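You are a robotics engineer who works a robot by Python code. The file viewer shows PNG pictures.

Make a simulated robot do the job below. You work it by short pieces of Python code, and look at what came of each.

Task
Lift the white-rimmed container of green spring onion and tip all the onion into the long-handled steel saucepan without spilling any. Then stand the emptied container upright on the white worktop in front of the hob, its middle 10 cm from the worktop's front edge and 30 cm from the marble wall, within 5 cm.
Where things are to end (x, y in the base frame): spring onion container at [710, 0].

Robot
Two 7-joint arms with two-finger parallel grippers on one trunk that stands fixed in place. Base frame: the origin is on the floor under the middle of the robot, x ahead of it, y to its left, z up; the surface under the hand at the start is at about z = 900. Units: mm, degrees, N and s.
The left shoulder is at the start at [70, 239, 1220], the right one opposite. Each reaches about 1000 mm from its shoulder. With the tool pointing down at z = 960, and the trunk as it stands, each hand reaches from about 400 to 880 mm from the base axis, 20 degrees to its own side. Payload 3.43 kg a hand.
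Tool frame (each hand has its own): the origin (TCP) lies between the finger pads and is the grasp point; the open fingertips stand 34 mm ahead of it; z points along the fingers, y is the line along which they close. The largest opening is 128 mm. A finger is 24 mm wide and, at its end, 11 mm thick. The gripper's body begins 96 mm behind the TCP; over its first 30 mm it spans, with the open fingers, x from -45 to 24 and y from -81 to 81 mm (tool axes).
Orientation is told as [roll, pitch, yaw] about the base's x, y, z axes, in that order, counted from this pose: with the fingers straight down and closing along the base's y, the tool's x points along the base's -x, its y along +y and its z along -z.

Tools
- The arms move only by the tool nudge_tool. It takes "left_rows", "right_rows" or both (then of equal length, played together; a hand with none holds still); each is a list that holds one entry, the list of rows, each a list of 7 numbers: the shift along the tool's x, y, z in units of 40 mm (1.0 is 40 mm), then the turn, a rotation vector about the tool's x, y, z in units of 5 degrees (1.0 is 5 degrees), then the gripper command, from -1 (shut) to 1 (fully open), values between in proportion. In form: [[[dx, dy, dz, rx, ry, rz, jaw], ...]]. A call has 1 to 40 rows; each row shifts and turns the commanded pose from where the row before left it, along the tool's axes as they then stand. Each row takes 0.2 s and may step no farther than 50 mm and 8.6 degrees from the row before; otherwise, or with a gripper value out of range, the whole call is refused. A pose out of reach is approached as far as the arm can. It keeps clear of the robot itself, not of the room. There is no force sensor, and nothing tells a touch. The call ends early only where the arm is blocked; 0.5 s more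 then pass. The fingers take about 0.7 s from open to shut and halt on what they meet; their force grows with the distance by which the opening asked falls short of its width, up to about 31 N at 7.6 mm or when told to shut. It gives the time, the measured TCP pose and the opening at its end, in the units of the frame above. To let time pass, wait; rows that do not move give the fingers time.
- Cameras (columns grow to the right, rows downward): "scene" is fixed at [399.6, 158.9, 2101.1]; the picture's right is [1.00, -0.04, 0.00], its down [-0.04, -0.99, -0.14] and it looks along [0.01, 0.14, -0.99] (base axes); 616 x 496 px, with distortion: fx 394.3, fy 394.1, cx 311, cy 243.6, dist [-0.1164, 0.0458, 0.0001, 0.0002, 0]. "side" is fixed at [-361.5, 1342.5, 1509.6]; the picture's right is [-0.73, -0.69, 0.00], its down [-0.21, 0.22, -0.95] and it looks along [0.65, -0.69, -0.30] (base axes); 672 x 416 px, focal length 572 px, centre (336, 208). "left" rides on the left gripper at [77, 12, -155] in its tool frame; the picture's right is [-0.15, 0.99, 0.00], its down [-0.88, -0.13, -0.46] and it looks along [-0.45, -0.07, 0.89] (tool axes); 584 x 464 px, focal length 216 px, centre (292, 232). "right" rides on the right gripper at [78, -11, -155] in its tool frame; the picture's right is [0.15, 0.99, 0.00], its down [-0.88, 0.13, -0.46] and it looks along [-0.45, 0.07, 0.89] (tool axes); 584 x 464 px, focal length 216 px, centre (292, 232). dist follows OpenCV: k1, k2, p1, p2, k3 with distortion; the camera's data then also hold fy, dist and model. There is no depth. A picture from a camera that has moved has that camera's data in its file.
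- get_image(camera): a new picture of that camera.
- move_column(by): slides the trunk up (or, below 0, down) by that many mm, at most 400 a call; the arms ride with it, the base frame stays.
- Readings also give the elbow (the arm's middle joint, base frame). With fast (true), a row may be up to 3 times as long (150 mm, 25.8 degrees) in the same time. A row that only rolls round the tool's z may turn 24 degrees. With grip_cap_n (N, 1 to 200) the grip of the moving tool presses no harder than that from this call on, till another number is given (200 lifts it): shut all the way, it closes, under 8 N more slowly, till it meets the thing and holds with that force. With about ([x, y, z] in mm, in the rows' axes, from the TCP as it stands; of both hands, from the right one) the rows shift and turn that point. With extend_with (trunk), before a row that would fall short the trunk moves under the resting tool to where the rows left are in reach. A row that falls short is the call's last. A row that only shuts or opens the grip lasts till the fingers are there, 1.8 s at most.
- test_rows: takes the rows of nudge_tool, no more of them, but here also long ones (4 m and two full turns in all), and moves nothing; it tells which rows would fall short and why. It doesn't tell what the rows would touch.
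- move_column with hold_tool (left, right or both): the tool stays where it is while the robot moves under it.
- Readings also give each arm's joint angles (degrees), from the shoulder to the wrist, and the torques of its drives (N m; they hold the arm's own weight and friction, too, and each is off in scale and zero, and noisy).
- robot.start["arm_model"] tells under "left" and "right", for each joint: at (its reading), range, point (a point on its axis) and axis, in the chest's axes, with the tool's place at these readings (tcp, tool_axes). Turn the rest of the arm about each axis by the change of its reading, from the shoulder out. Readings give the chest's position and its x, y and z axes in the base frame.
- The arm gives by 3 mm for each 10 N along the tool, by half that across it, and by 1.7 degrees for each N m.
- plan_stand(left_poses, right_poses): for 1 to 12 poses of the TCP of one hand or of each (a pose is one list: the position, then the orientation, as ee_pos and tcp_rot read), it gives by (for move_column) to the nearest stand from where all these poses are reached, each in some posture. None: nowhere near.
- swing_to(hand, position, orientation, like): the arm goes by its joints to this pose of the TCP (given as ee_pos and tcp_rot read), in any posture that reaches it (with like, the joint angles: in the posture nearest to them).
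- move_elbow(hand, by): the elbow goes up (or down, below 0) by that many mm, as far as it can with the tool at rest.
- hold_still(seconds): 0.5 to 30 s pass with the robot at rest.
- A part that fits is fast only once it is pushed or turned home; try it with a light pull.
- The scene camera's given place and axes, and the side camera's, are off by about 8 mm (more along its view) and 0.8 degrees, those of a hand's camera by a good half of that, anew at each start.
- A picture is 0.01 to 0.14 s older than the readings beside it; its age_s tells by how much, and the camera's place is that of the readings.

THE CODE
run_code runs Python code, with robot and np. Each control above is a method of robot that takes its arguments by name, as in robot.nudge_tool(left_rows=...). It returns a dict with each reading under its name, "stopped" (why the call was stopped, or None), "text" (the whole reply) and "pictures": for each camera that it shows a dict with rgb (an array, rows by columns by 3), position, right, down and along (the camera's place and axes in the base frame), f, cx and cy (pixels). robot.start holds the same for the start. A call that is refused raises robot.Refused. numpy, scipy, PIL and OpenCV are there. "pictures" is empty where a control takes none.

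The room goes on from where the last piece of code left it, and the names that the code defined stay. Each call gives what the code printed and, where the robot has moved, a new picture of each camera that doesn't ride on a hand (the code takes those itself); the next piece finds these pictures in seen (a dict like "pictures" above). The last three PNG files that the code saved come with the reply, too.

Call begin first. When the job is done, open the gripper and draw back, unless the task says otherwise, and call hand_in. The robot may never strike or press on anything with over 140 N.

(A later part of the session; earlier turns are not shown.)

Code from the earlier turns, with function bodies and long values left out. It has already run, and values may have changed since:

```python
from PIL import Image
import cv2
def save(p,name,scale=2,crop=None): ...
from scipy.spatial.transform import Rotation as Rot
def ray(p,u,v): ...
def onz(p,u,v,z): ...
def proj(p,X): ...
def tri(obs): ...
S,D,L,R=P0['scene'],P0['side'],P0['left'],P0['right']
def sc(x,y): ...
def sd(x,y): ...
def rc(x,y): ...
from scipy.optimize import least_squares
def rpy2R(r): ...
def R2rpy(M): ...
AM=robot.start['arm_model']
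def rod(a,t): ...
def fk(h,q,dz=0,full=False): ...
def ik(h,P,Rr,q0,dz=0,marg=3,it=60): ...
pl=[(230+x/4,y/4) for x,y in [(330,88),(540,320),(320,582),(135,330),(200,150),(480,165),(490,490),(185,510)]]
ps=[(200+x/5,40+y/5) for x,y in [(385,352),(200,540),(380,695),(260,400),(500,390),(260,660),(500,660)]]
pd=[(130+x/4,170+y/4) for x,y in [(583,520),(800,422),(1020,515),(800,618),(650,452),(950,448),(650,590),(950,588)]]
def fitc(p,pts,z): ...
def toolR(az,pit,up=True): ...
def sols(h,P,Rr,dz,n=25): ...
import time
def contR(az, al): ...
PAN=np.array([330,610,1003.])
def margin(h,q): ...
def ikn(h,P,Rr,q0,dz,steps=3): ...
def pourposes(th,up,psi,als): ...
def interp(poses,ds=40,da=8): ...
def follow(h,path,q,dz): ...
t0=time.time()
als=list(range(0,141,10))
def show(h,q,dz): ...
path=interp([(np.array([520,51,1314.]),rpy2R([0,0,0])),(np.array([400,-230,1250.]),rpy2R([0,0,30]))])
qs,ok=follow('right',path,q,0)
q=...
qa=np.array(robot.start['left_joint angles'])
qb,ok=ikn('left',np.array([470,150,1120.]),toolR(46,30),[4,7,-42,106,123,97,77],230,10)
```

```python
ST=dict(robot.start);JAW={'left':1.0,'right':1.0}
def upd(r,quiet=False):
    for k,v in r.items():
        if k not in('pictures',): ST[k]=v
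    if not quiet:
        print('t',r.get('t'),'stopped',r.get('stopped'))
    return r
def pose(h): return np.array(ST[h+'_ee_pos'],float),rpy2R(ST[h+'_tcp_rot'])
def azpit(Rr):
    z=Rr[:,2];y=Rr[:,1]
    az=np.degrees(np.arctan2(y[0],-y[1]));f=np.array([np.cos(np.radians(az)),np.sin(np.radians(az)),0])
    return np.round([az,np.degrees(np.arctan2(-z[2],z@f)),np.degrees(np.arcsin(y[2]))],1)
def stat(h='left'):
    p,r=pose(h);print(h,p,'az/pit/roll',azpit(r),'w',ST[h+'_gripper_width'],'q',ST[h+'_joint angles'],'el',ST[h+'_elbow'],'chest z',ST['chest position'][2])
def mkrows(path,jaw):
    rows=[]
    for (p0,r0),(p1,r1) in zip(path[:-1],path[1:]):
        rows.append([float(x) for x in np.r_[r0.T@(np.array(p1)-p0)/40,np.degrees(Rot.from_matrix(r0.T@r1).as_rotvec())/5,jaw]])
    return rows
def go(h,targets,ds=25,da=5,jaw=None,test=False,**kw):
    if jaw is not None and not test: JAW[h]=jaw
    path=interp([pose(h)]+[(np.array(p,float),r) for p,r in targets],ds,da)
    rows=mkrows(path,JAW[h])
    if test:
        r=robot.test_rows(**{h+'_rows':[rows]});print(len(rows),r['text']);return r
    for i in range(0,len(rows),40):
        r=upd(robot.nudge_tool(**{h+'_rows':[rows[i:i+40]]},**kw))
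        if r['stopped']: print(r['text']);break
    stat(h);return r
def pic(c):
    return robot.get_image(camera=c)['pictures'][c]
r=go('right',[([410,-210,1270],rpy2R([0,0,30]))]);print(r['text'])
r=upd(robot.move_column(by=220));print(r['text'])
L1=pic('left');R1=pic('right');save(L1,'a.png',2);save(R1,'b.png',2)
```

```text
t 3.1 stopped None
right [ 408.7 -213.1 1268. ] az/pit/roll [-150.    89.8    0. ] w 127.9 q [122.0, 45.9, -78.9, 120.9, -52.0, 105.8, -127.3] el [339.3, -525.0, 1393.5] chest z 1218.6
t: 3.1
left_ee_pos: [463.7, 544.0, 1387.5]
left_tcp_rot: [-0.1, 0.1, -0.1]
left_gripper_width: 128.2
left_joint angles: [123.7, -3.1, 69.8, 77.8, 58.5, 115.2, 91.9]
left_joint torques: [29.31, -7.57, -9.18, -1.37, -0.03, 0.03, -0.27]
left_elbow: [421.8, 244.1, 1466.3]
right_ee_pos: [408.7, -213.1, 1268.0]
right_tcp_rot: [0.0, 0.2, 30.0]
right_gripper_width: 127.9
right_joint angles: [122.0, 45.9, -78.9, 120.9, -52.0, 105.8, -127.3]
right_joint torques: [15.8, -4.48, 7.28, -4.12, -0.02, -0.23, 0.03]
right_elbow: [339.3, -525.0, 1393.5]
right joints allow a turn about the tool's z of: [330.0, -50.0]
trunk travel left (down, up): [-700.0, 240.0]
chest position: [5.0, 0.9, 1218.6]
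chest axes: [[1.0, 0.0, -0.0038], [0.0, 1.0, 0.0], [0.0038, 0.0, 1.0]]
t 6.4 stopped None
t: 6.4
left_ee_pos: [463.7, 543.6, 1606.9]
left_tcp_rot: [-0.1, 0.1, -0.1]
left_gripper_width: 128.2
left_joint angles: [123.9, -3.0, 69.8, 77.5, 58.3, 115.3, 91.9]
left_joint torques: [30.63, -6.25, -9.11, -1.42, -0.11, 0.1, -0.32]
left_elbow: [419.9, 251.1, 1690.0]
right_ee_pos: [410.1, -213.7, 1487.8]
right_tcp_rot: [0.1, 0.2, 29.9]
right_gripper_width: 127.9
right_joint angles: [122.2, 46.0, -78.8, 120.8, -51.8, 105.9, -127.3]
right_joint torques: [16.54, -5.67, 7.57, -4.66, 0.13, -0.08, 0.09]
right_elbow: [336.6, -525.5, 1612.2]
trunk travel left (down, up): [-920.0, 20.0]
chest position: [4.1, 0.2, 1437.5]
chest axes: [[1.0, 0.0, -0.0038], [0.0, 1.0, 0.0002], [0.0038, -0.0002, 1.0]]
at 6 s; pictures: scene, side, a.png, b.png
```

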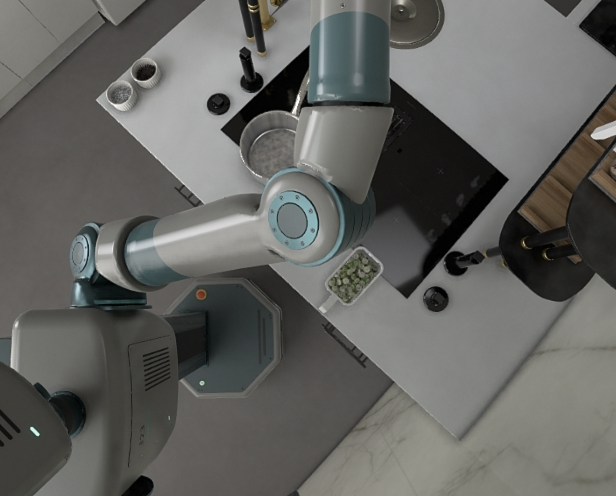

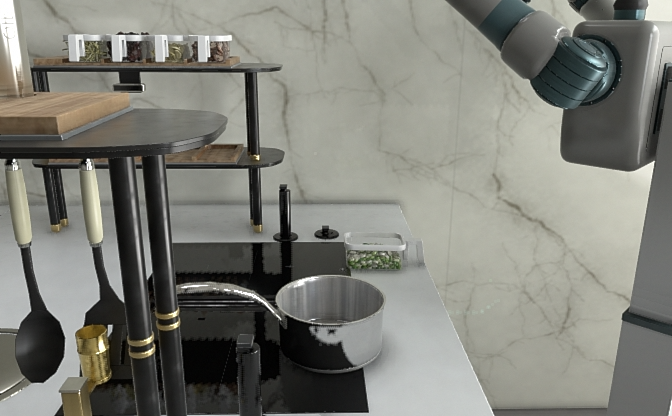

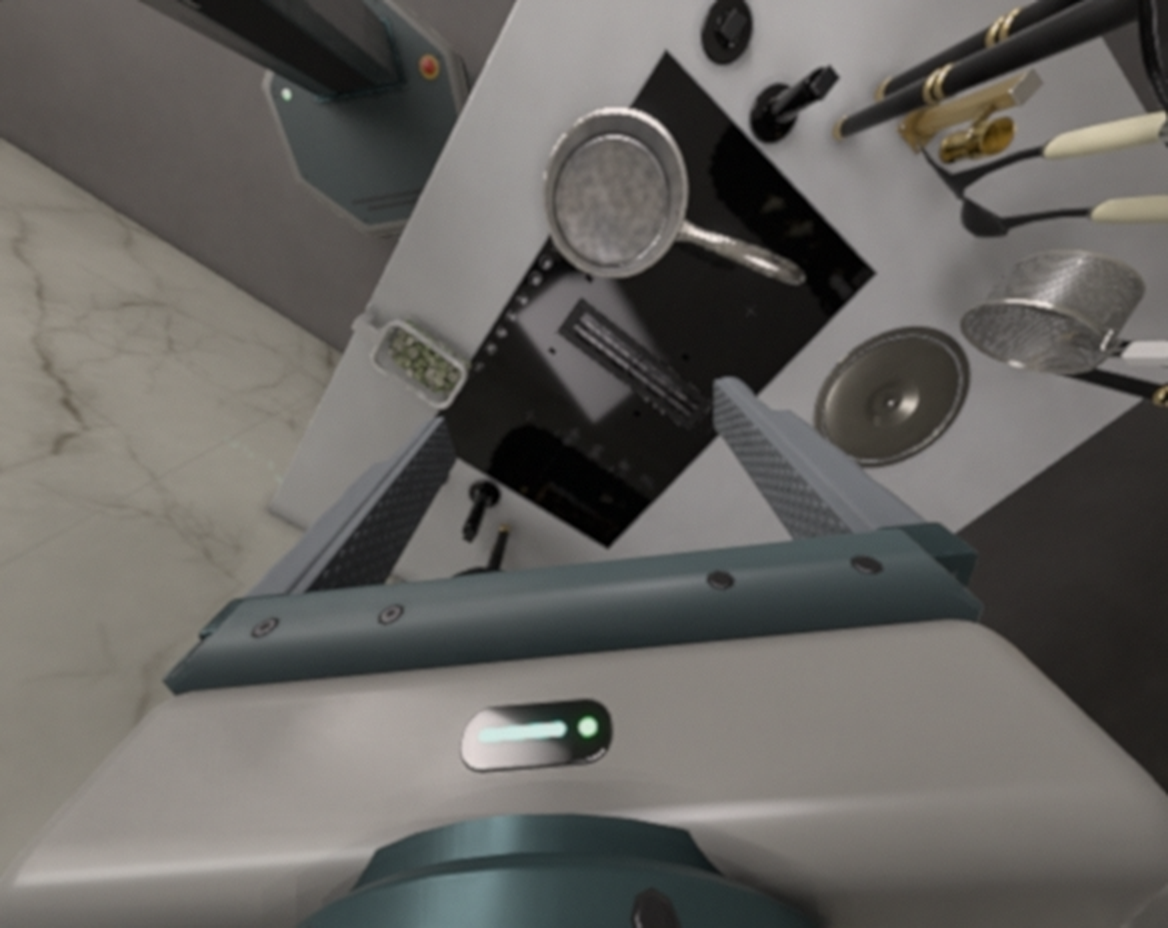

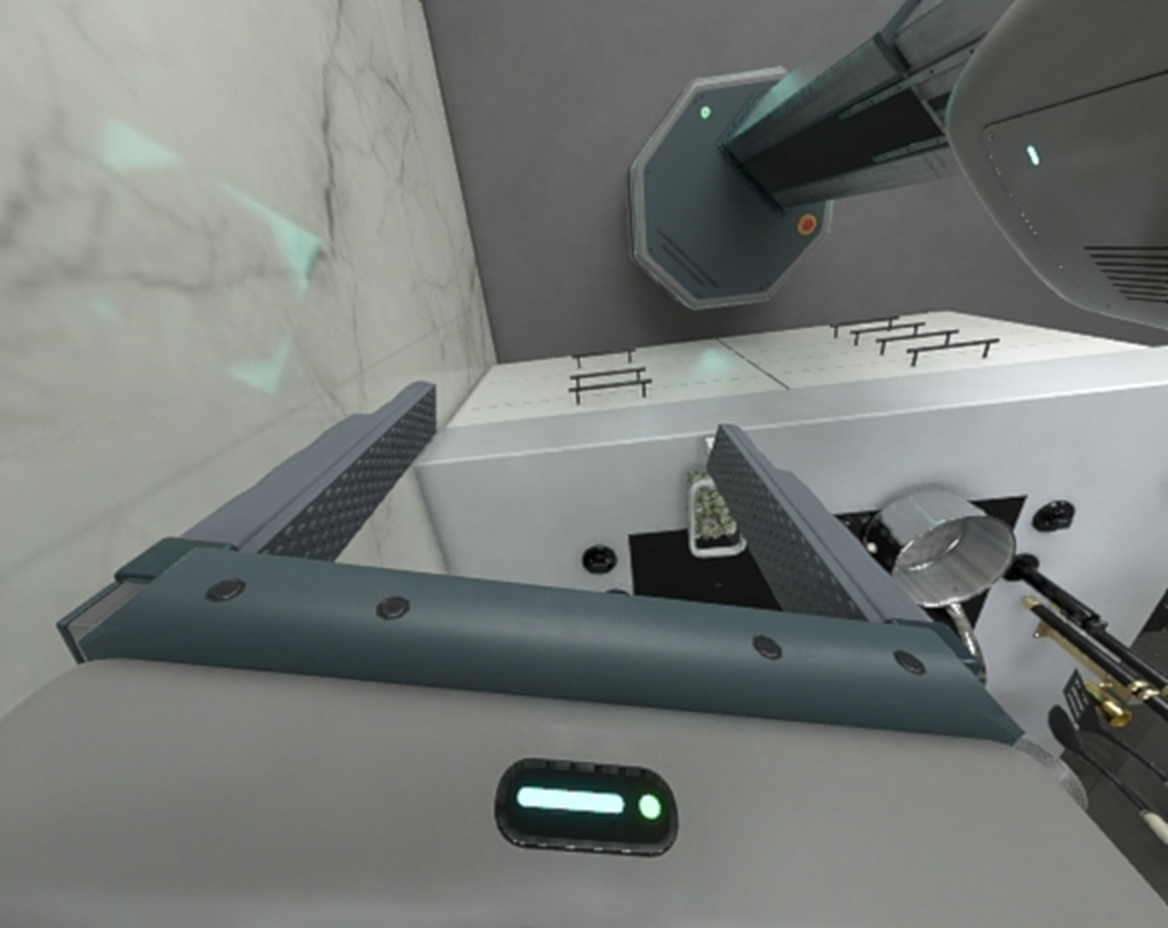

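```python
for z in [1340,1370,1400]: print('shelf edge',z,onz(L1,1140/2,20/2,z),onz(L1,1160/2,105/2,z),onz(D,226,120,z),onz(D,160,152,z))
print('pan',[ (z,fitc(L1,[(x/2,y/2) for x,y in [(615,108),(688,190),(612,277),(545,195),(567,128),(668,132),(668,252),(563,252)]],z)) for z in (1000,1010)])
Pp=np.array([460,140,1130.]);Rp=toolR(46,35)
qb,ok=ikn('left',Pp,Rp,[4,7,-42,106,123,97,77],217,15);print(ok);show('left',qb,217)
r=upd(robot.swing_to(hand='left',position=Pp.tolist(),orientation=R2rpy(Rp).tolist(),like=qb.tolist()));print(r['text'])
L2=pic('left');save(L2,'a.png',2)
```

```text
shelf edge 1340 [ 302.29429182  971.48710011 1340.        ] [ 356.44998158 1007.60366298 1340.        ] [ 538.92697549  694.26177918 1340.        ] [ 367.69896452  934.13195247 1340.        ]
shelf edge 1370 [ 308.26629477  941.85014626 1370.        ] [ 358.5766101   975.40221945 1370.        ] [ 379.65333596  808.9265588  1370.        ] [ 238.71329863 1006.36686654 1370.        ]
shelf edge 1400 [ 314.23829771  912.21319241 1400.        ] [ 360.70323863  943.20077593 1400.        ] [ 220.37969642  923.59133843 1400.        ] [ 109.72763273 1078.60178061 1400.        ]
pan [(1000, (array([332.7, 610.7, 109.1]), np.float64(3.2))), (1010, (array([333.4, 610. , 107.7]), np.float64(3.2)))]
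True
[  2 -15 -36 130 110 105  39] el [ 109.  110. 1030.] wr [3.260e+02 1.000e+00 1.265e+03] tcp [ 460.  140. 1130.] m 8
t 20.0 stopped None
t: 20.0
left_ee_pos: [459.5, 138.3, 1129.7]
left_tcp_rot: [0.0, 55.0, -134.1]
left_gripper_width: 128.2
left_joint angles: [109.9, -15.0, -143.7, 130.9, 74.6, -87.9, 10.2]
left_joint torques: [28.56, 2.21, 5.15, 3.43, 0.1, -0.74, -0.24]
left_elbow: [464.2, 109.2, 1555.5]
right_ee_pos: [409.9, -213.2, 1487.1]
right_tcp_rot: [0.1, 0.1, 29.9]
right_gripper_width: 127.9
right_joint angles: [122.1, 45.9, -78.9, 121.1, -52.0, 105.7, -127.1]
right_joint torques: [16.14, -5.4, 7.27, -4.21, 0.06, -0.14, 0.06]
right_elbow: [339.7, -526.5, 1616.1]
trunk travel left (down, up): [-920.0, 20.0]
chest position: [5.0, -1.7, 1439.2]
chest axes: [[1.0, 0.0, -0.0036], [0.0, 1.0, 0.0014], [0.0036, -0.0014, 1.0]]
at 20 s; pictures: scene, side, a.png
```

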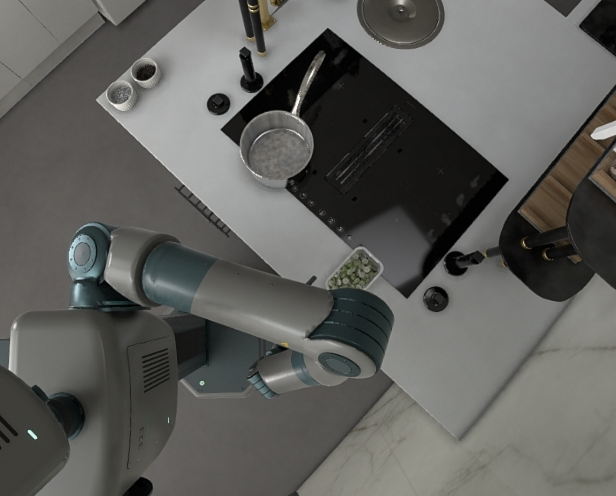

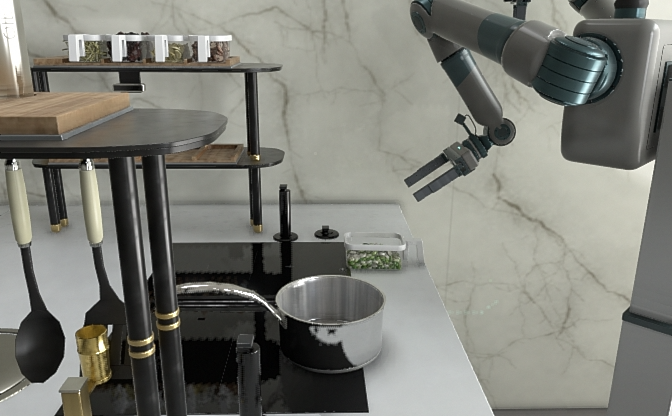

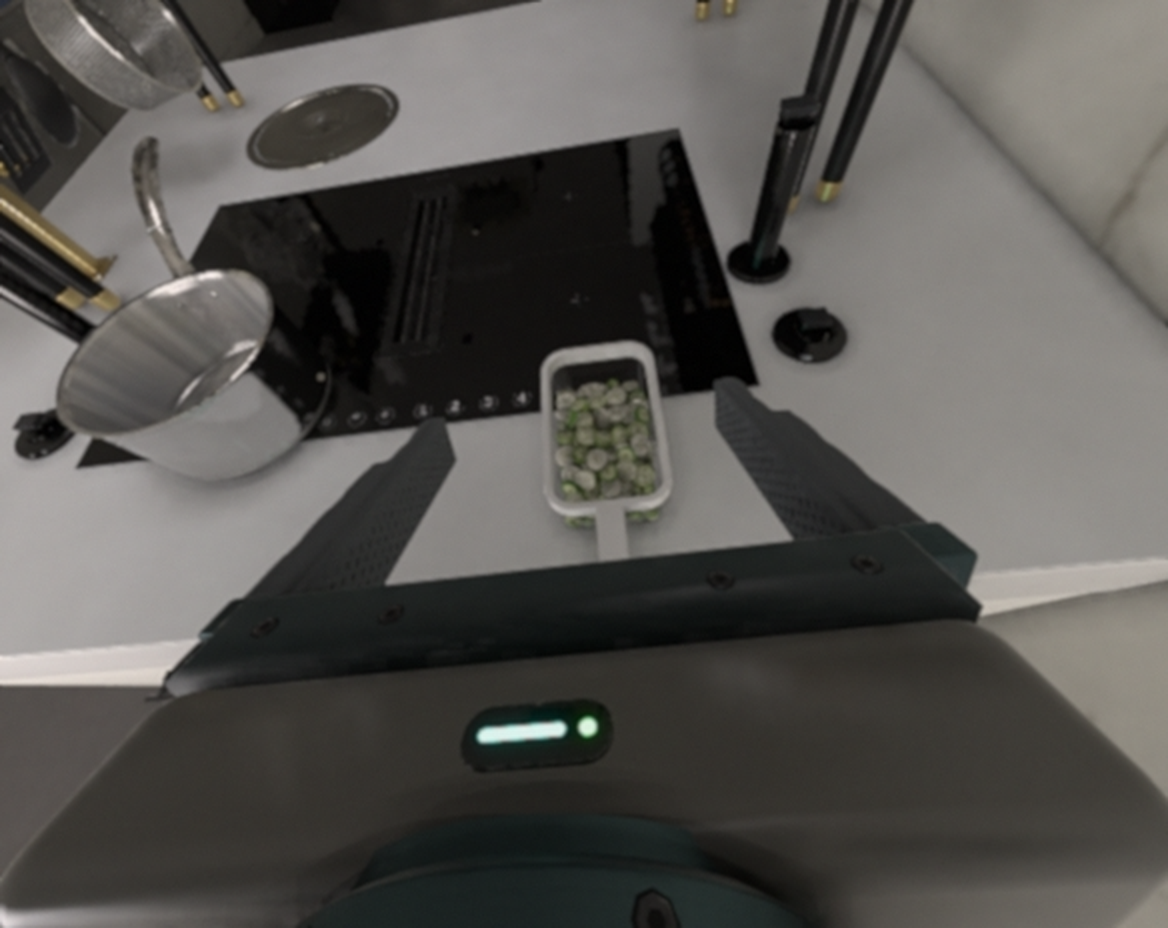

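```python
def rowsfor(h,targets,ds=200,da=30):
    return mkrows(interp([pose(h)]+[(np.array(p,float),r) for p,r in targets],ds,da),1.0)
def pourpath(th,psi,als,lipoff=105):
    G=toolR(0,th);out=[]
    for al in als:
        C=contR(psi,al);lip=PAN+[0,0,20+max(0,80-al*1.3)]
        out.append((lip+C@np.array([-lipoff,0,-15.]),C@G))
    return out
for th in [30,40]:
  for psi in [110,125,140]:
    T=[([525,205,955],toolR(46,th)),([525,205,1060],toolR(46,th)),([520,370,1090],toolR(90,th))]+pourpath(th,psi,range(0,141,10))
    rows=rowsfor('left',T)
    r=robot.test_rows(left_rows=[rows]);print(th,psi,len(rows),r['text'])
    qs,ok=follow('left',interp([pose('left')]+[(np.array(p,float),r) for p,r in T]),np.array(ST['left_joint angles']),219)
    print('   mine',ok,round(min(margin('left',q) for q in qs)));show('left',qs[-1],219)
save(L2,'a.png',8,(250,155,360,295))
```

```text
30 110 20 left hand would fall short: row 20 (row 20: joint 3, 6 at its end (1 is at the shoulder); short by 11.0 mm and 5.0 degrees; another posture of the arm reaches the last pose; with extend_with the robot looks for a place from which the rows are in reach)
   mine False 1
[ 113  101 -146   67  161  -89 -125] el [  23.  664. 1390.] wr [ 241.  856. 1217.] tcp [ 314.  655. 1117.] m 1
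30 125 20 every row is in reach
   mine True 3
[ 142  123 -143   62  147  -97 -109] el [ -44.  608. 1252.] wr [ 156.  858. 1143.] tcp [ 289.  668. 1102.] m 4
30 140 20 every row is in reach
   mine True 3
[ 133  134 -132   78  145  -81 -101] el [-121.  563. 1232.] wr [  98.  805. 1143.] tcp [ 276.  656. 1102.] m 13
40 110 20 left hand would fall short: row 19, 20 (row 19: joint 3, 6 at its end (1 is at the shoulder); short by 4.0 mm and 2.0 degrees; the last pose is in reach with the trunk moved by -150.0 mm; with extend_with the robot looks for a place from which the rows are in reach)
   mine False 3
[ 109  102 -140   71  160  -86 -122] el [  13.  663. 1393.] wr [ 246.  840. 1224.] tcp [ 320.  639. 1124.] m 4
40 125 20 every row is in reach
   mine True 3
[ 153  128 -143   54  146 -107 -106] el [ -19.  591. 1209.] wr [ 154.  861. 1102.] tcp [ 289.  668. 1102.] m 4
40 140 20 every row is in reach
   mine True 3
[ 141  138 -132   72  147  -88 -102] el [-100.  546. 1192.] wr [  95.  807. 1102.] tcp [ 276.  656. 1102.] m 9
at 20 s; pictures: scene, side, a.png
```

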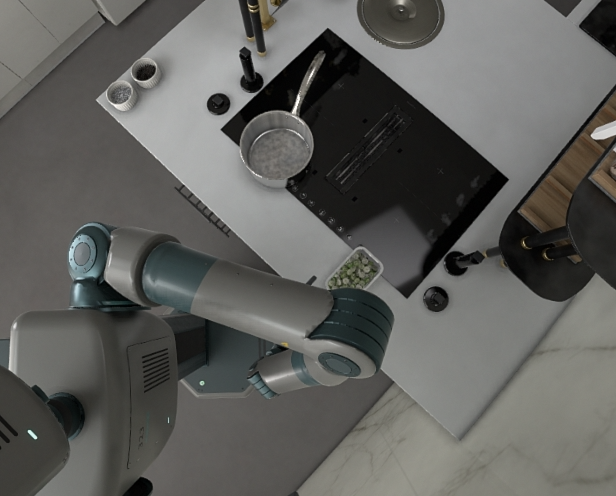

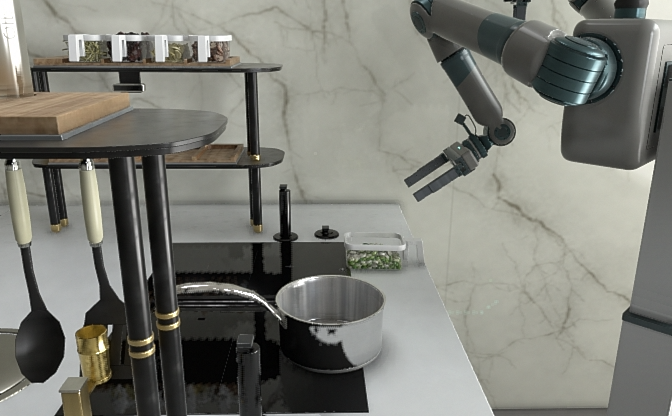

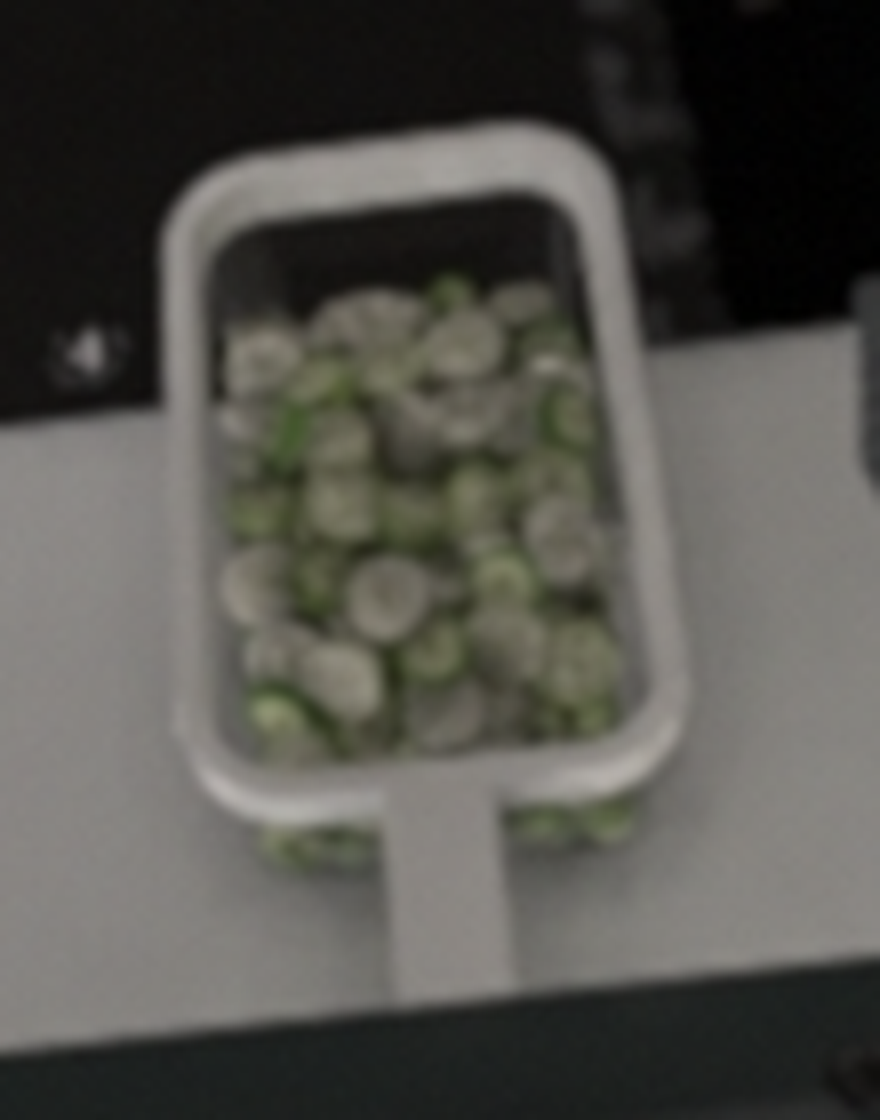

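```python
go('left',[([465,145,1030],toolR(46,35))],ds=15)
L3=pic('left');save(L3,'a.png',2);save(L3,'b.png',6,(230,110,390,290))
```

```text
t 22.2 stopped None
left [ 466.8  145.8 1029.5] az/pit/roll [45.9 35.   0. ] w 128.2 q [91.0, -7.0, -143.9, 121.5, 62.2, -100.4, 6.3] el [490.6, 168.3, 1414.4] chest z 1434.2
at 22 s; pictures: scene, side, a.png, b.png
```

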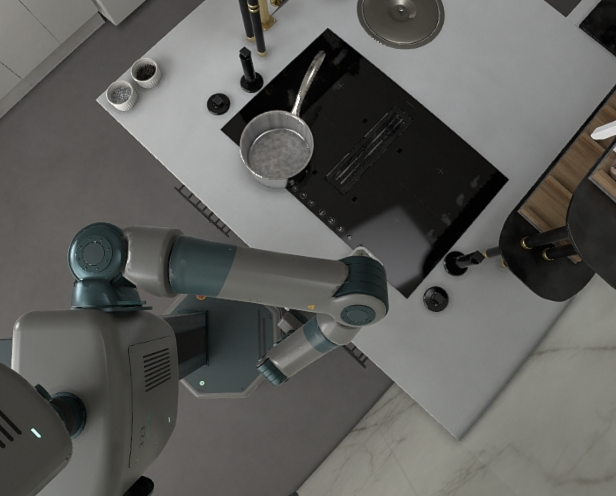

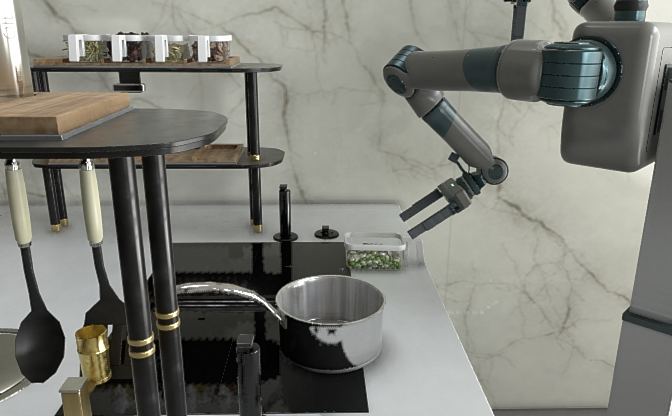

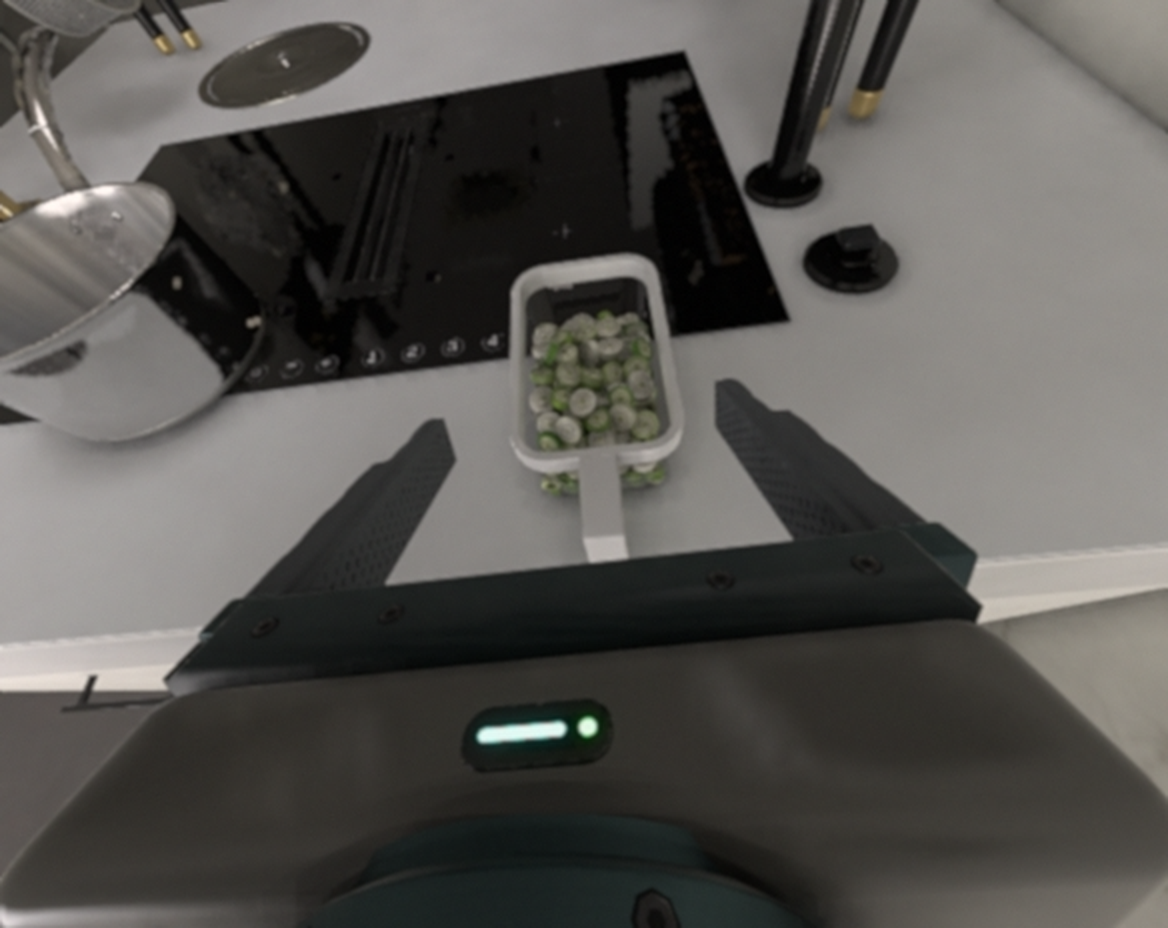

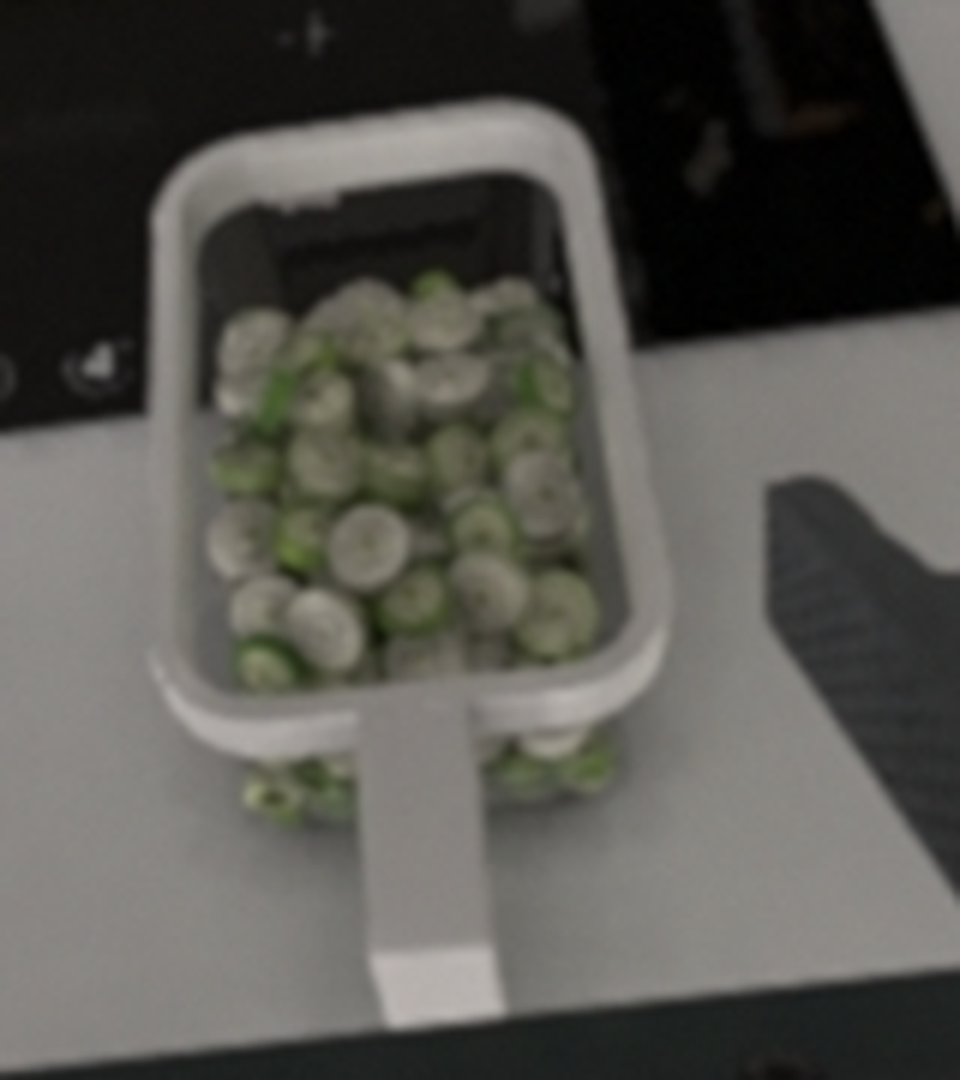

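```python
p,r=pose('left')
print(r[:,1])
for t,obs in [([12,-64,34],(443,420)),([-12,-64,34],(455,458)),([12,64,34],(716,382)),([-12,64,34],(716,425))]:
    print(t,proj(L3,p+r@np.array(t))*2,obs)
def c2(x,y): return (L2,250+x/8,155+y/8)
def c3(x,y): return (L3,230+x/6,110+y/6)
far=[c2(290,146),c2(480,122),c3(270,130),c3(470,100)]
lef=[c2(161,300),c2(173,660),c3(152,260),c3(150,600)]
rig=[c2(627,240),c2(685,640),c3(603,200),c3(668,550)]
near=[c2(385,790),c2(500,778),c3(358,712),c3(472,700)]
def res(x,zfix=None):
    cx,cy,a,Ln,W,z=x
    if zfix:z=zfix
    u=np.array([np.cos(a),np.sin(a),0]);w=np.array([-np.sin(a),np.cos(a),0]);c=np.array([cx,cy,z]);o=[]
    for pts,d,v in [(far,u,Ln/2),(near,u,-Ln/2),(lef,w,W/2),(rig,w,-W/2)]:
        for q in pts:o.append((onz(*q,z)-c)@d-v)
    return o
s=least_squares(res,[540,215,0.8,160,100,970]);print(s.x,np.degrees(s.x[2]),np.round(s.fun,1))
for z in [960,970,980]:
    s=least_squares(lambda x:res(x,z),[540,215,0.8,160,100,970]);print(z,s.x.round(1),np.degrees(s.x[2]),np.abs(s.fun).max())
print('hob corner',tri([(L2,759/2,384/2),(L3,790/2,320/2),(R,631/2,459/2),(L1,456/2,456/2)][:3]),tri([(L2,759/2,384/2),(L3,790/2,320/2)]))
print('hob far corner',tri([(L2,679/2,128/2),(L3,685/2,51/2),(L1,609/2,548/2)]))
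print('hob far left corner',tri([(L2,220/2,206/2),(L3,163/2,146/2),(L1,875/2,272/2),(L,969/2,283/2)]))
print('hob near left corner',tri([(L2,78/2,467/2),(L1,667/2,51/2)]))
print('handle end',onz(*c3(432,950),970))
```

```text
[ 7.18126298e-01 -6.95912797e-01  5.55111512e-17]
[12, -64, 34] [445.55821825 423.97545477] (443, 420)
[-12, -64, 34] [459.62550506 468.38999072] (455, 458)
[12, 64, 34] [719.11520891 385.48484504] (716, 382)
[-12, 64, 34] [719.3870833  433.83050932] (716, 425)
[5.59897395e+02 2.33988958e+02 7.74249739e-01 1.74775030e+02
 1.09208599e+02 9.60361485e+02] 44.361242346280086 [-0.1 -0.3  0.1  0.3  0.7  0.8 -0.7 -0.8  1.1 -0.6  0.7 -1.3 -0.5  1.9
 -1.2 -0.1]
960 [5.601e+02 2.342e+02 8.000e-01 1.750e+02 1.094e+02 9.700e+02] 44.360979426383345 1.9031748306489789
970 [5.546e+02 2.282e+02 8.000e-01 1.684e+02 1.052e+02 9.700e+02] 44.36868213843101 1.8351340939807983
980 [5.491e+02 2.222e+02 8.000e-01 1.617e+02 1.011e+02 9.700e+02] 44.37744965904256 3.7981243019370794
hob corner (array([709.84804879, 150.93723431, 906.32609603]), [array([1.1, 1.8]), array([ 0.6, -0.7]), array([1.4, 0.4])]) (array([729.38254464, 158.07716681, 885.6859006 ]), [array([0.7, 0.3]), array([-0.9, -0.3])])
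hob far corner (array([1068.50941726,  511.73446589,  905.12715592]), [array([-1.4,  2.6]), array([-1.7,  0. ]), array([-0.9,  1.9])])
hob far left corner (array([ 515.90050356, 1068.47725966,  907.34348987]), [array([-0.9,  2.3]), array([-2.7,  0.2]), array([-0.6,  2.5]), array([0.1, 2.2])])
hob near left corner (array([155.43932126, 715.63156328, 906.53422164]), [array([-2.8,  1.8]), array([0.5, 2.6])])
handle end [459.55482076 134.79944561 970.        ]
at 22 s; pictures: none, as the robot has not moved
```

```python
def corr(p,e):
    q=dict(p);M=np.column_stack([p['right'],p['down'],p['along']])
    U,_,Vt=np.linalg.svd(M);M=U@Vt
    M2=M@Rot.from_rotvec(np.radians(e[:3])).as_matrix()
    q['position']=np.array(p['position'])+M@e[3:6];q['right'],q['down'],q['along']=M2.T
    return q
pts={'nr':[(L2,759/2,384/2),(L3,790/2,320/2),(R,631/2,459/2),(S,300+858/8,220+630/8)],
'fr':[(L2,679/2,128/2),(L3,685/2,51/2),(L1,609/2,548/2),(S,1018/2,358/2)],
'fl':[(L2,220/2,206/2),(L3,163/2,146/2),(L1,875/2,272/2),(L,969/2,283/2),(S,328,28)],
'nl':[(L2,78/2,467/2),(L1,667/2,51/2),(S,443/2,259/2),(D,130+957/4,170+969/4)],
'plus':[(L2,576/2,299/2),(L3,565/2,231/2),(L,514/2,463/2),(S,793/2,441/2),(D,130+850/4,170+397/4)],
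}
tips=[([12,-64,34],(443,420)),([12,64,34],(716,382))]
def which(p): return 0 if any(p is x for x in (L,L1,L2,L3)) else 1 if p is R else 2 if p is S else 3
pT,rT=pose('left')
def cont(x,E):
    cx,cy,a,Ln,W,z=x
    u=np.array([np.cos(a),np.sin(a),0]);w=np.array([-np.sin(a),np.cos(a),0]);c=np.array([cx,cy,z]);o=[]
    for P_,d,v in [(far,u,Ln/2),(near,u,-Ln/2),(lef,w,W/2),(rig,w,-W/2)]:
        for q in P_:
            cam=corr(q[0],E[which(q[0])]);X=onz(cam,q[1],q[2],z)
            o.append(((X-c)@d-v)/(np.linalg.norm(X-cam['position'])/cam['f'])/0.7)
    return o
far+= [sc(570,275),rc(650,787),]
lef+= [sc(330,358),rc(645,475),sd(430,357)]
rig+= [sc(550,543),rc(320,660),sd(430,257)]
near+=[sc(330,655),sc(235,575),rc(280,392)]
def full(x):
    E=x[:24].reshape(4,6);zh=x[24];XY=x[25:35].reshape(5,2);o=[]
    for (k,obs),xy in zip(pts.items(),XY):
        for p,u,v in obs:o+=list((proj(corr(p,E[which(p)]),[*xy,zh])-[u,v])/0.8)
    for t,ob in tips:o+=list((proj(corr(L3,E[0]),pT+rT@np.array(t))-np.array(ob)/2)/1.0)
    o+=list((E/np.array([[.4]*3+[3]*3]*2+[[.6]*3+[7]*3]*2)).ravel());o.append((zh-902)/5)
    o+=cont(x[35:],E)
    return o
x0=np.r_[np.zeros(24),902,[710,150,1068,511,515,1068,155,715,700,380],555,228,.775,170,106,968]
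s=least_squares(full,x0,loss='soft_l1');x=s.x;E=x[:24].reshape(4,6)
np.set_printoptions(suppress=True,precision=2,linewidth=150)
print(E,x[24],x[25:35].reshape(5,2),x[35:],np.degrees(x[37]),np.abs(s.fun).max(),np.sqrt(np.mean(s.fun**2)))
CONT=x[35:].copy()
Sc,Dc=corr(S,E[2]),corr(D,E[3])
for z in [1000,1005,1010,1015]: print(z,fitc(corr(L,E[0]),pl,z),fitc(Sc,ps,z),fitc(Dc,pd,z))
print('corner',onz(Sc,918/2,880/2,900),onz(Dc,320+632/8,200+35/8,900),'other',onz(Sc,193/2,200/2,900),'wall',onz(corr(L2,E[0]),1100/2,250/2,900),onz(corr(L2,E[0]),910/2,52/2,900))
print('handle end',onz(corr(L3,E[0]),*c3(432,950)[1:],CONT[5]))
```

```text
[[ -0.66   0.19   0.1    0.75   0.08  -2.14]
 [ -0.14   0.12   0.24   1.58   1.75   0.06]
 [  0.15   0.59   0.43  11.4   -4.1    2.74]
 [  0.47 -12.09  -0.77 190.85   4.95  -2.9 ]] 894.8000553794566 [[ 717.12  150.33]
 [1085.97  515.42]
 [ 521.85 1082.8 ]
 [ 155.94  722.34]
 [ 700.64  394.43]] [549.45 220.26   0.77 163.01 102.42 974.08] 44.127370153230196 27.264809257576136 3.5228164389682726
1000 (array([340.3, 611.6, 107.9]), np.float64(2.6)) (array([340.4, 616.2, 108.4]), np.float64(2.3)) (array([380.2, 644.5, 110.1]), np.float64(5.7))
1005 (array([340.7, 611.1, 106.9]), np.float64(2.6)) (array([340.7, 614.2, 107.9]), np.float64(2.3)) (array([371.5, 650.2, 109. ]), np.float64(5.7))
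1010 (array([341.1, 610.6, 105.9]), np.float64(2.6)) (array([341. , 612.1, 107.4]), np.float64(2.3)) (array([362.8, 655.8, 107.9]), np.float64(5.6))
1015 (array([341.5, 610.1, 104.9]), np.float64(2.6)) (array([341.3, 610. , 106.9]), np.float64(2.3)) (array([354. , 661.4, 106.9]), np.float64(5.5))
corner [ 845.41 -281.3   900.  ] [1032.3  -101.07  900.  ] other [-272.51  853.03  900.  ] wall [1081.76  -47.83  900.  ] [1429.45  304.12  900.  ]
handle end [457.3  130.5  974.08]
at 22 s; pictures: none, as the robot has not moved
```

```python
pts['plus'][-1]=(D,130+638/4,170+385/4)
s=least_squares(full,x0,loss='soft_l1');x=s.x;E=x[:24].reshape(4,6)
print(E,x[24],x[25:35].reshape(5,2),x[35:],np.degrees(x[37]),np.abs(s.fun).max(),np.sqrt(np.mean(s.fun**2)));print(s.fun.round(1))
CONT=x[35:].copy()
Sc,Dc=corr(S,E[2]),corr(D,E[3])
for z in [1000,1005,1010,1015]: print(z,fitc(corr(L,E[0]),pl,z),fitc(Sc,ps,z),fitc(Dc,pd,z))
print('corner',onz(Sc,918/2,880/2,900),onz(Dc,320+632/8,200+35/8,900),'other',onz(Sc,193/2,200/2,900),'wall',onz(corr(L2,E[0]),1100/2,250/2,900),onz(corr(L2,E[0]),910/2,52/2,900))
print('handle end',onz(corr(L3,E[0]),*c3(432,950)[1:],CONT[5]))
def outline(c,az,Ln,W,z,Rc=None):
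    Rc=contR(az,0) if Rc is None else Rc;o=[];rr=18
    for sx,sy,a0 in [(1,1,0),(-1,1,90),(-1,-1,180),(1,-1,270)]:
        for a in np.radians(np.linspace(a0,a0+90,5)):
            o.append(np.array(c)+Rc@np.array([sx*(Ln/2-rr)+rr*np.cos(a),sy*(W/2-rr)+rr*np.sin(a),z]))
    return o
def overlay(p,curves,name,scale,crop):
    im=np.array(Image.fromarray(np.asarray(p['rgb']).astype(np.uint8)).crop(crop).resize(((crop[2]-crop[0])*scale,(crop[3]-crop[1])*scale),Image.LANCZOS))
    for c in curves:
        q=np.array([(proj(p,X)-crop[:2])*scale for X in c]).round().astype(np.int32)
        cv2.polylines(im,[q],True,(255,0,0),1)
    Image.fromarray(im).save(name)
cv=[outline([CONT[0],CONT[1],0],np.degrees(CONT[2]),CONT[3],CONT[4],CONT[5]),outline([CONT[0],CONT[1],0],np.degrees(CONT[2]),CONT[3]-16,CONT[4]-16,901)]
overlay(corr(L3,E[0]),cv,'a.png',6,(230,110,390,290));overlay(Dc,cv,'b.png',8,(320,200,450,300));overlay(corr(R,E[1]),cv,'c.png',8,(300,110,420,230))
```

```text
[[-0.55  0.14 -0.36  1.3   0.62 -2.71]
 [-0.22  0.18  0.31  1.76  2.52 -0.11]
 [-0.01  0.72 -0.05  8.59 -6.91  3.92]
 [ 0.15  0.13 -0.19 -2.19  1.37  0.3 ]] 896.43435707773 [[ 717.78  151.57]
 [1084.16  519.22]
 [ 515.88 1078.72]
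 [ 152.69  715.56]
 [ 700.48  395.99]] [551.39 222.65   0.78 166.05 103.67 970.94] 44.74049894887839 2.627840799306157 0.8724839904965741
[ 0.5  0.6 -0.5 -0.9 -0.7 -0.6  0.2 -0.3 -0.4  0.2 -0.4 -2.2 -0.2  0.9 -0.2  0.9 -0.4  0.6 -1.8 -1.4  0.2  0.7 -0.1  0.5 -0.1  0.6  0.7  0.7  0.5
 -0.4 -0.2 -0.  -0.2 -0.2  1.5  1.6  0.2 -0.4  1.2 -0.8  0.2 -0.5  0.2  0.8  0.3 -1.  -1.  -0.1 -1.4  0.3 -0.9  0.4  0.2 -0.9 -0.5  0.5  0.8  0.6
  0.8 -0.  -0.   1.2 -0.1  1.2 -1.   0.6  0.3  0.2 -0.3 -0.3  0.2  0.  -1.1  1.8  1.7 -0.7 -0.3 -2.4 -0.1  1.3  1.4 -0.5 -0.6  0.9 -0.2 -1.2  1.5
  0.6  0.8 -0.7 -0.3 -0.8 -1.6 -1.1  0.8 -1.  -0.1  0.3  0.5  2.6]
1000 (array([338.8, 609.5, 108. ]), np.float64(2.6)) (array([338. , 614.3, 108.1]), np.float64(2.4)) (array([349.1, 604.2, 106.5]), np.float64(2.0))
1005 (array([339.2, 609.1, 107. ]), np.float64(2.6)) (array([338.3, 612.3, 107.6]), np.float64(2.4)) (array([342.2, 611.4, 105.5]), np.float64(1.9))
1010 (array([339.7, 608.6, 106. ]), np.float64(2.6)) (array([338.6, 610.2, 107.1]), np.float64(2.3)) (array([335.2, 618.7, 104.4]), np.float64(1.9))
1015 (array([340.1, 608.1, 105. ]), np.float64(2.6)) (array([338.9, 608.2, 106.6]), np.float64(2.3)) (array([328.2, 626. , 103.4]), np.float64(1.9))
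corner [ 851.1  -279.23  900.  ] [ 830.51 -256.8   900.  ] other [-273.63  843.94  900.  ] wall [1088.88  -44.95  900.  ] [1439.85  312.88  900.  ]
handle end [458.2  130.69 970.94]
at 22 s; pictures: a.png, b.png, c.png
```

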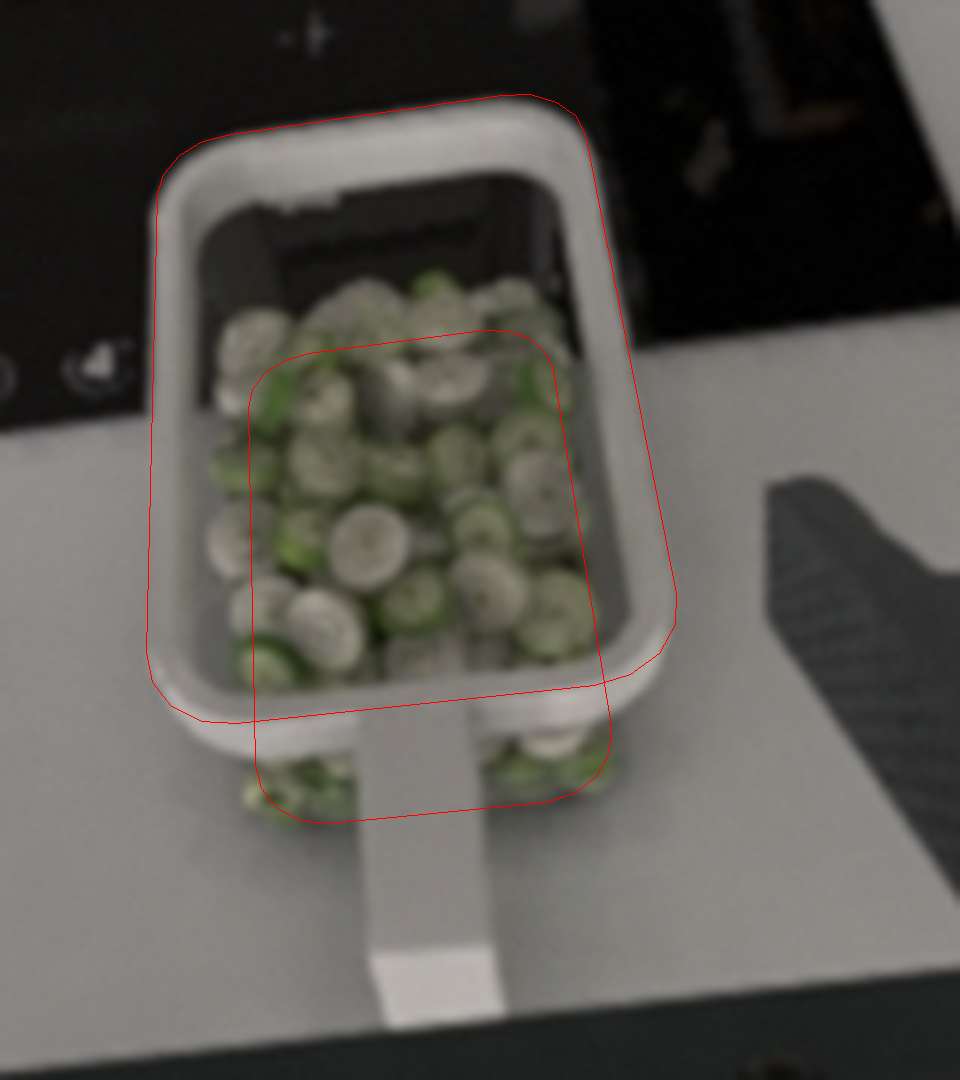

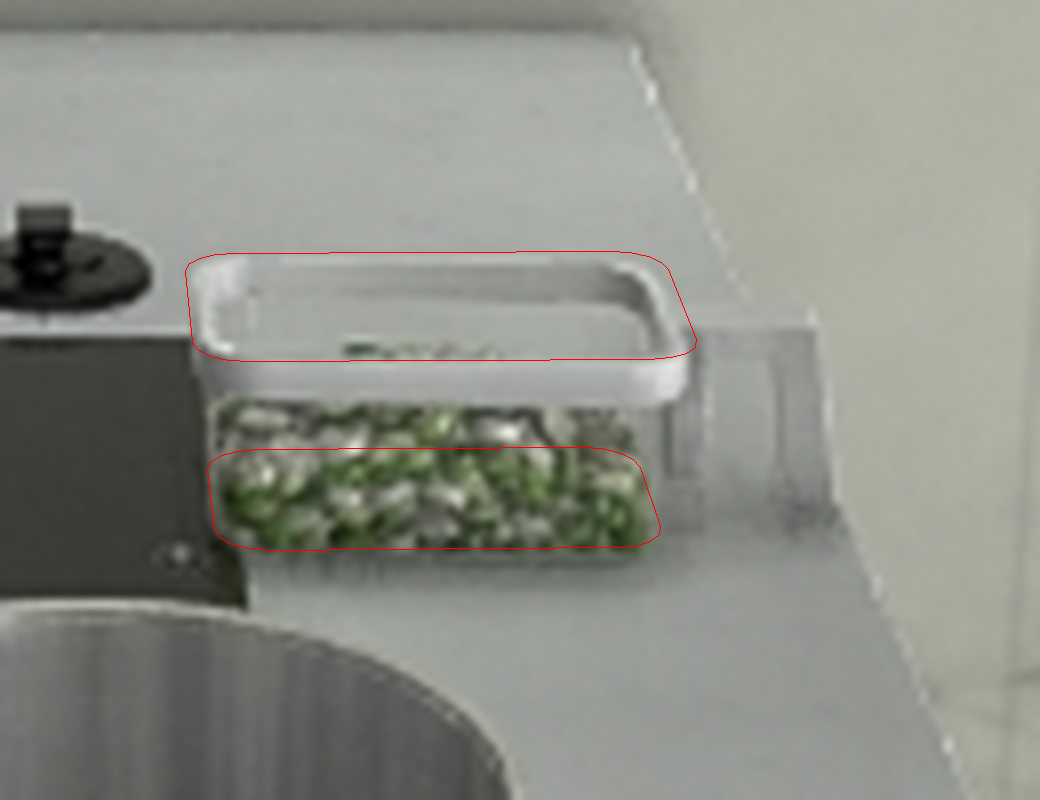

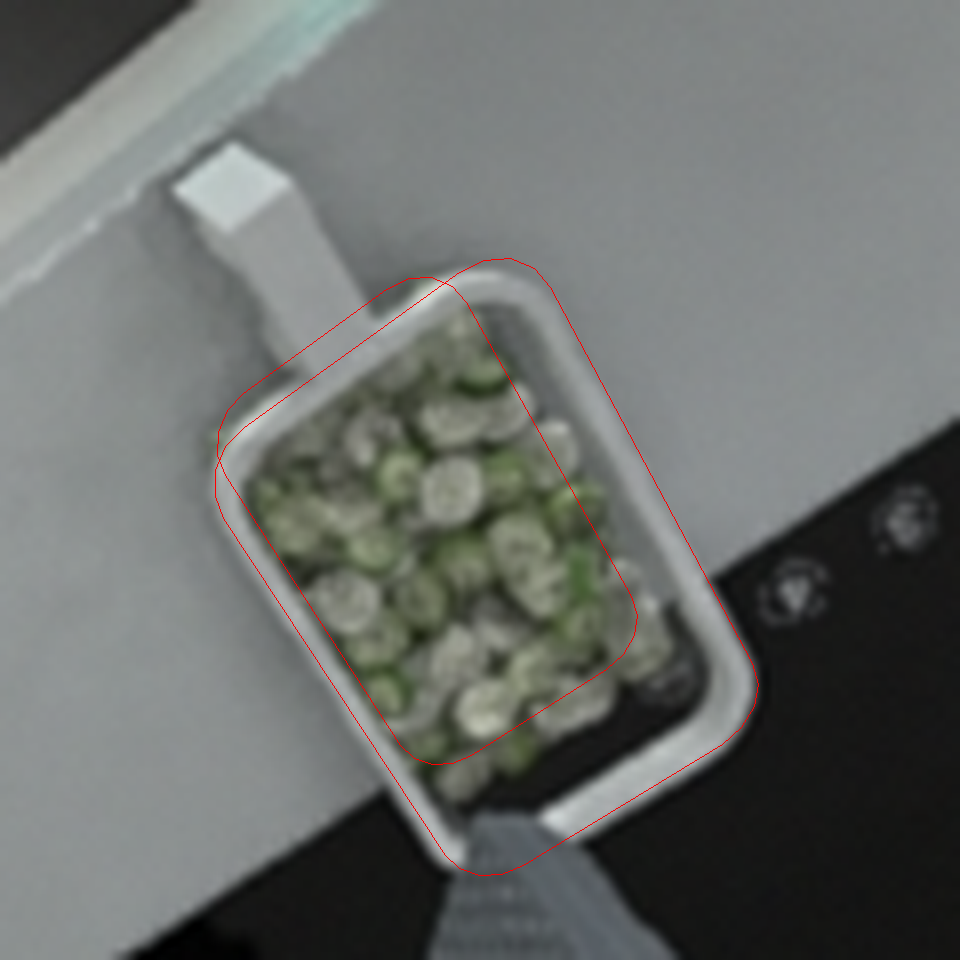

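```python
PAN=np.array([339,611,1005.]);TH=36;AZ0=44.7
C0=np.array([551.4,222.7,971.]);U0=contR(AZ0,0)[:,0]
GP=C0-8*U0+[0,0,-8];GR=toolR(AZ0,TH)
go('left',[(GP-45*GR[:,2]+[0,0,8],GR)],ds=12)
def lp(): return corr(pic('left'),E[0])
L4=lp();p,r=pose('left');print('in tub axes',contR(AZ0,0).T@(p-C0))
overlay(L4,cv[:1],'a.png',4,(170,90,430,320));save(pic('side'),'b.png',6,(320,150,500,300))
```

```text
t 24.1 stopped None
left [519.4 194.4 999.7] az/pit/roll [45.  35.9  0.1] w 128.2 q [88.9, 2.0, -146.7, 116.1, 51.5, -96.1, -2.7] el [496.3, 235.0, 1403.8] chest z 1437.1
in tub axes [-42.65   2.39  28.7 ]
at 24 s; pictures: scene, side, a.png, b.png
```

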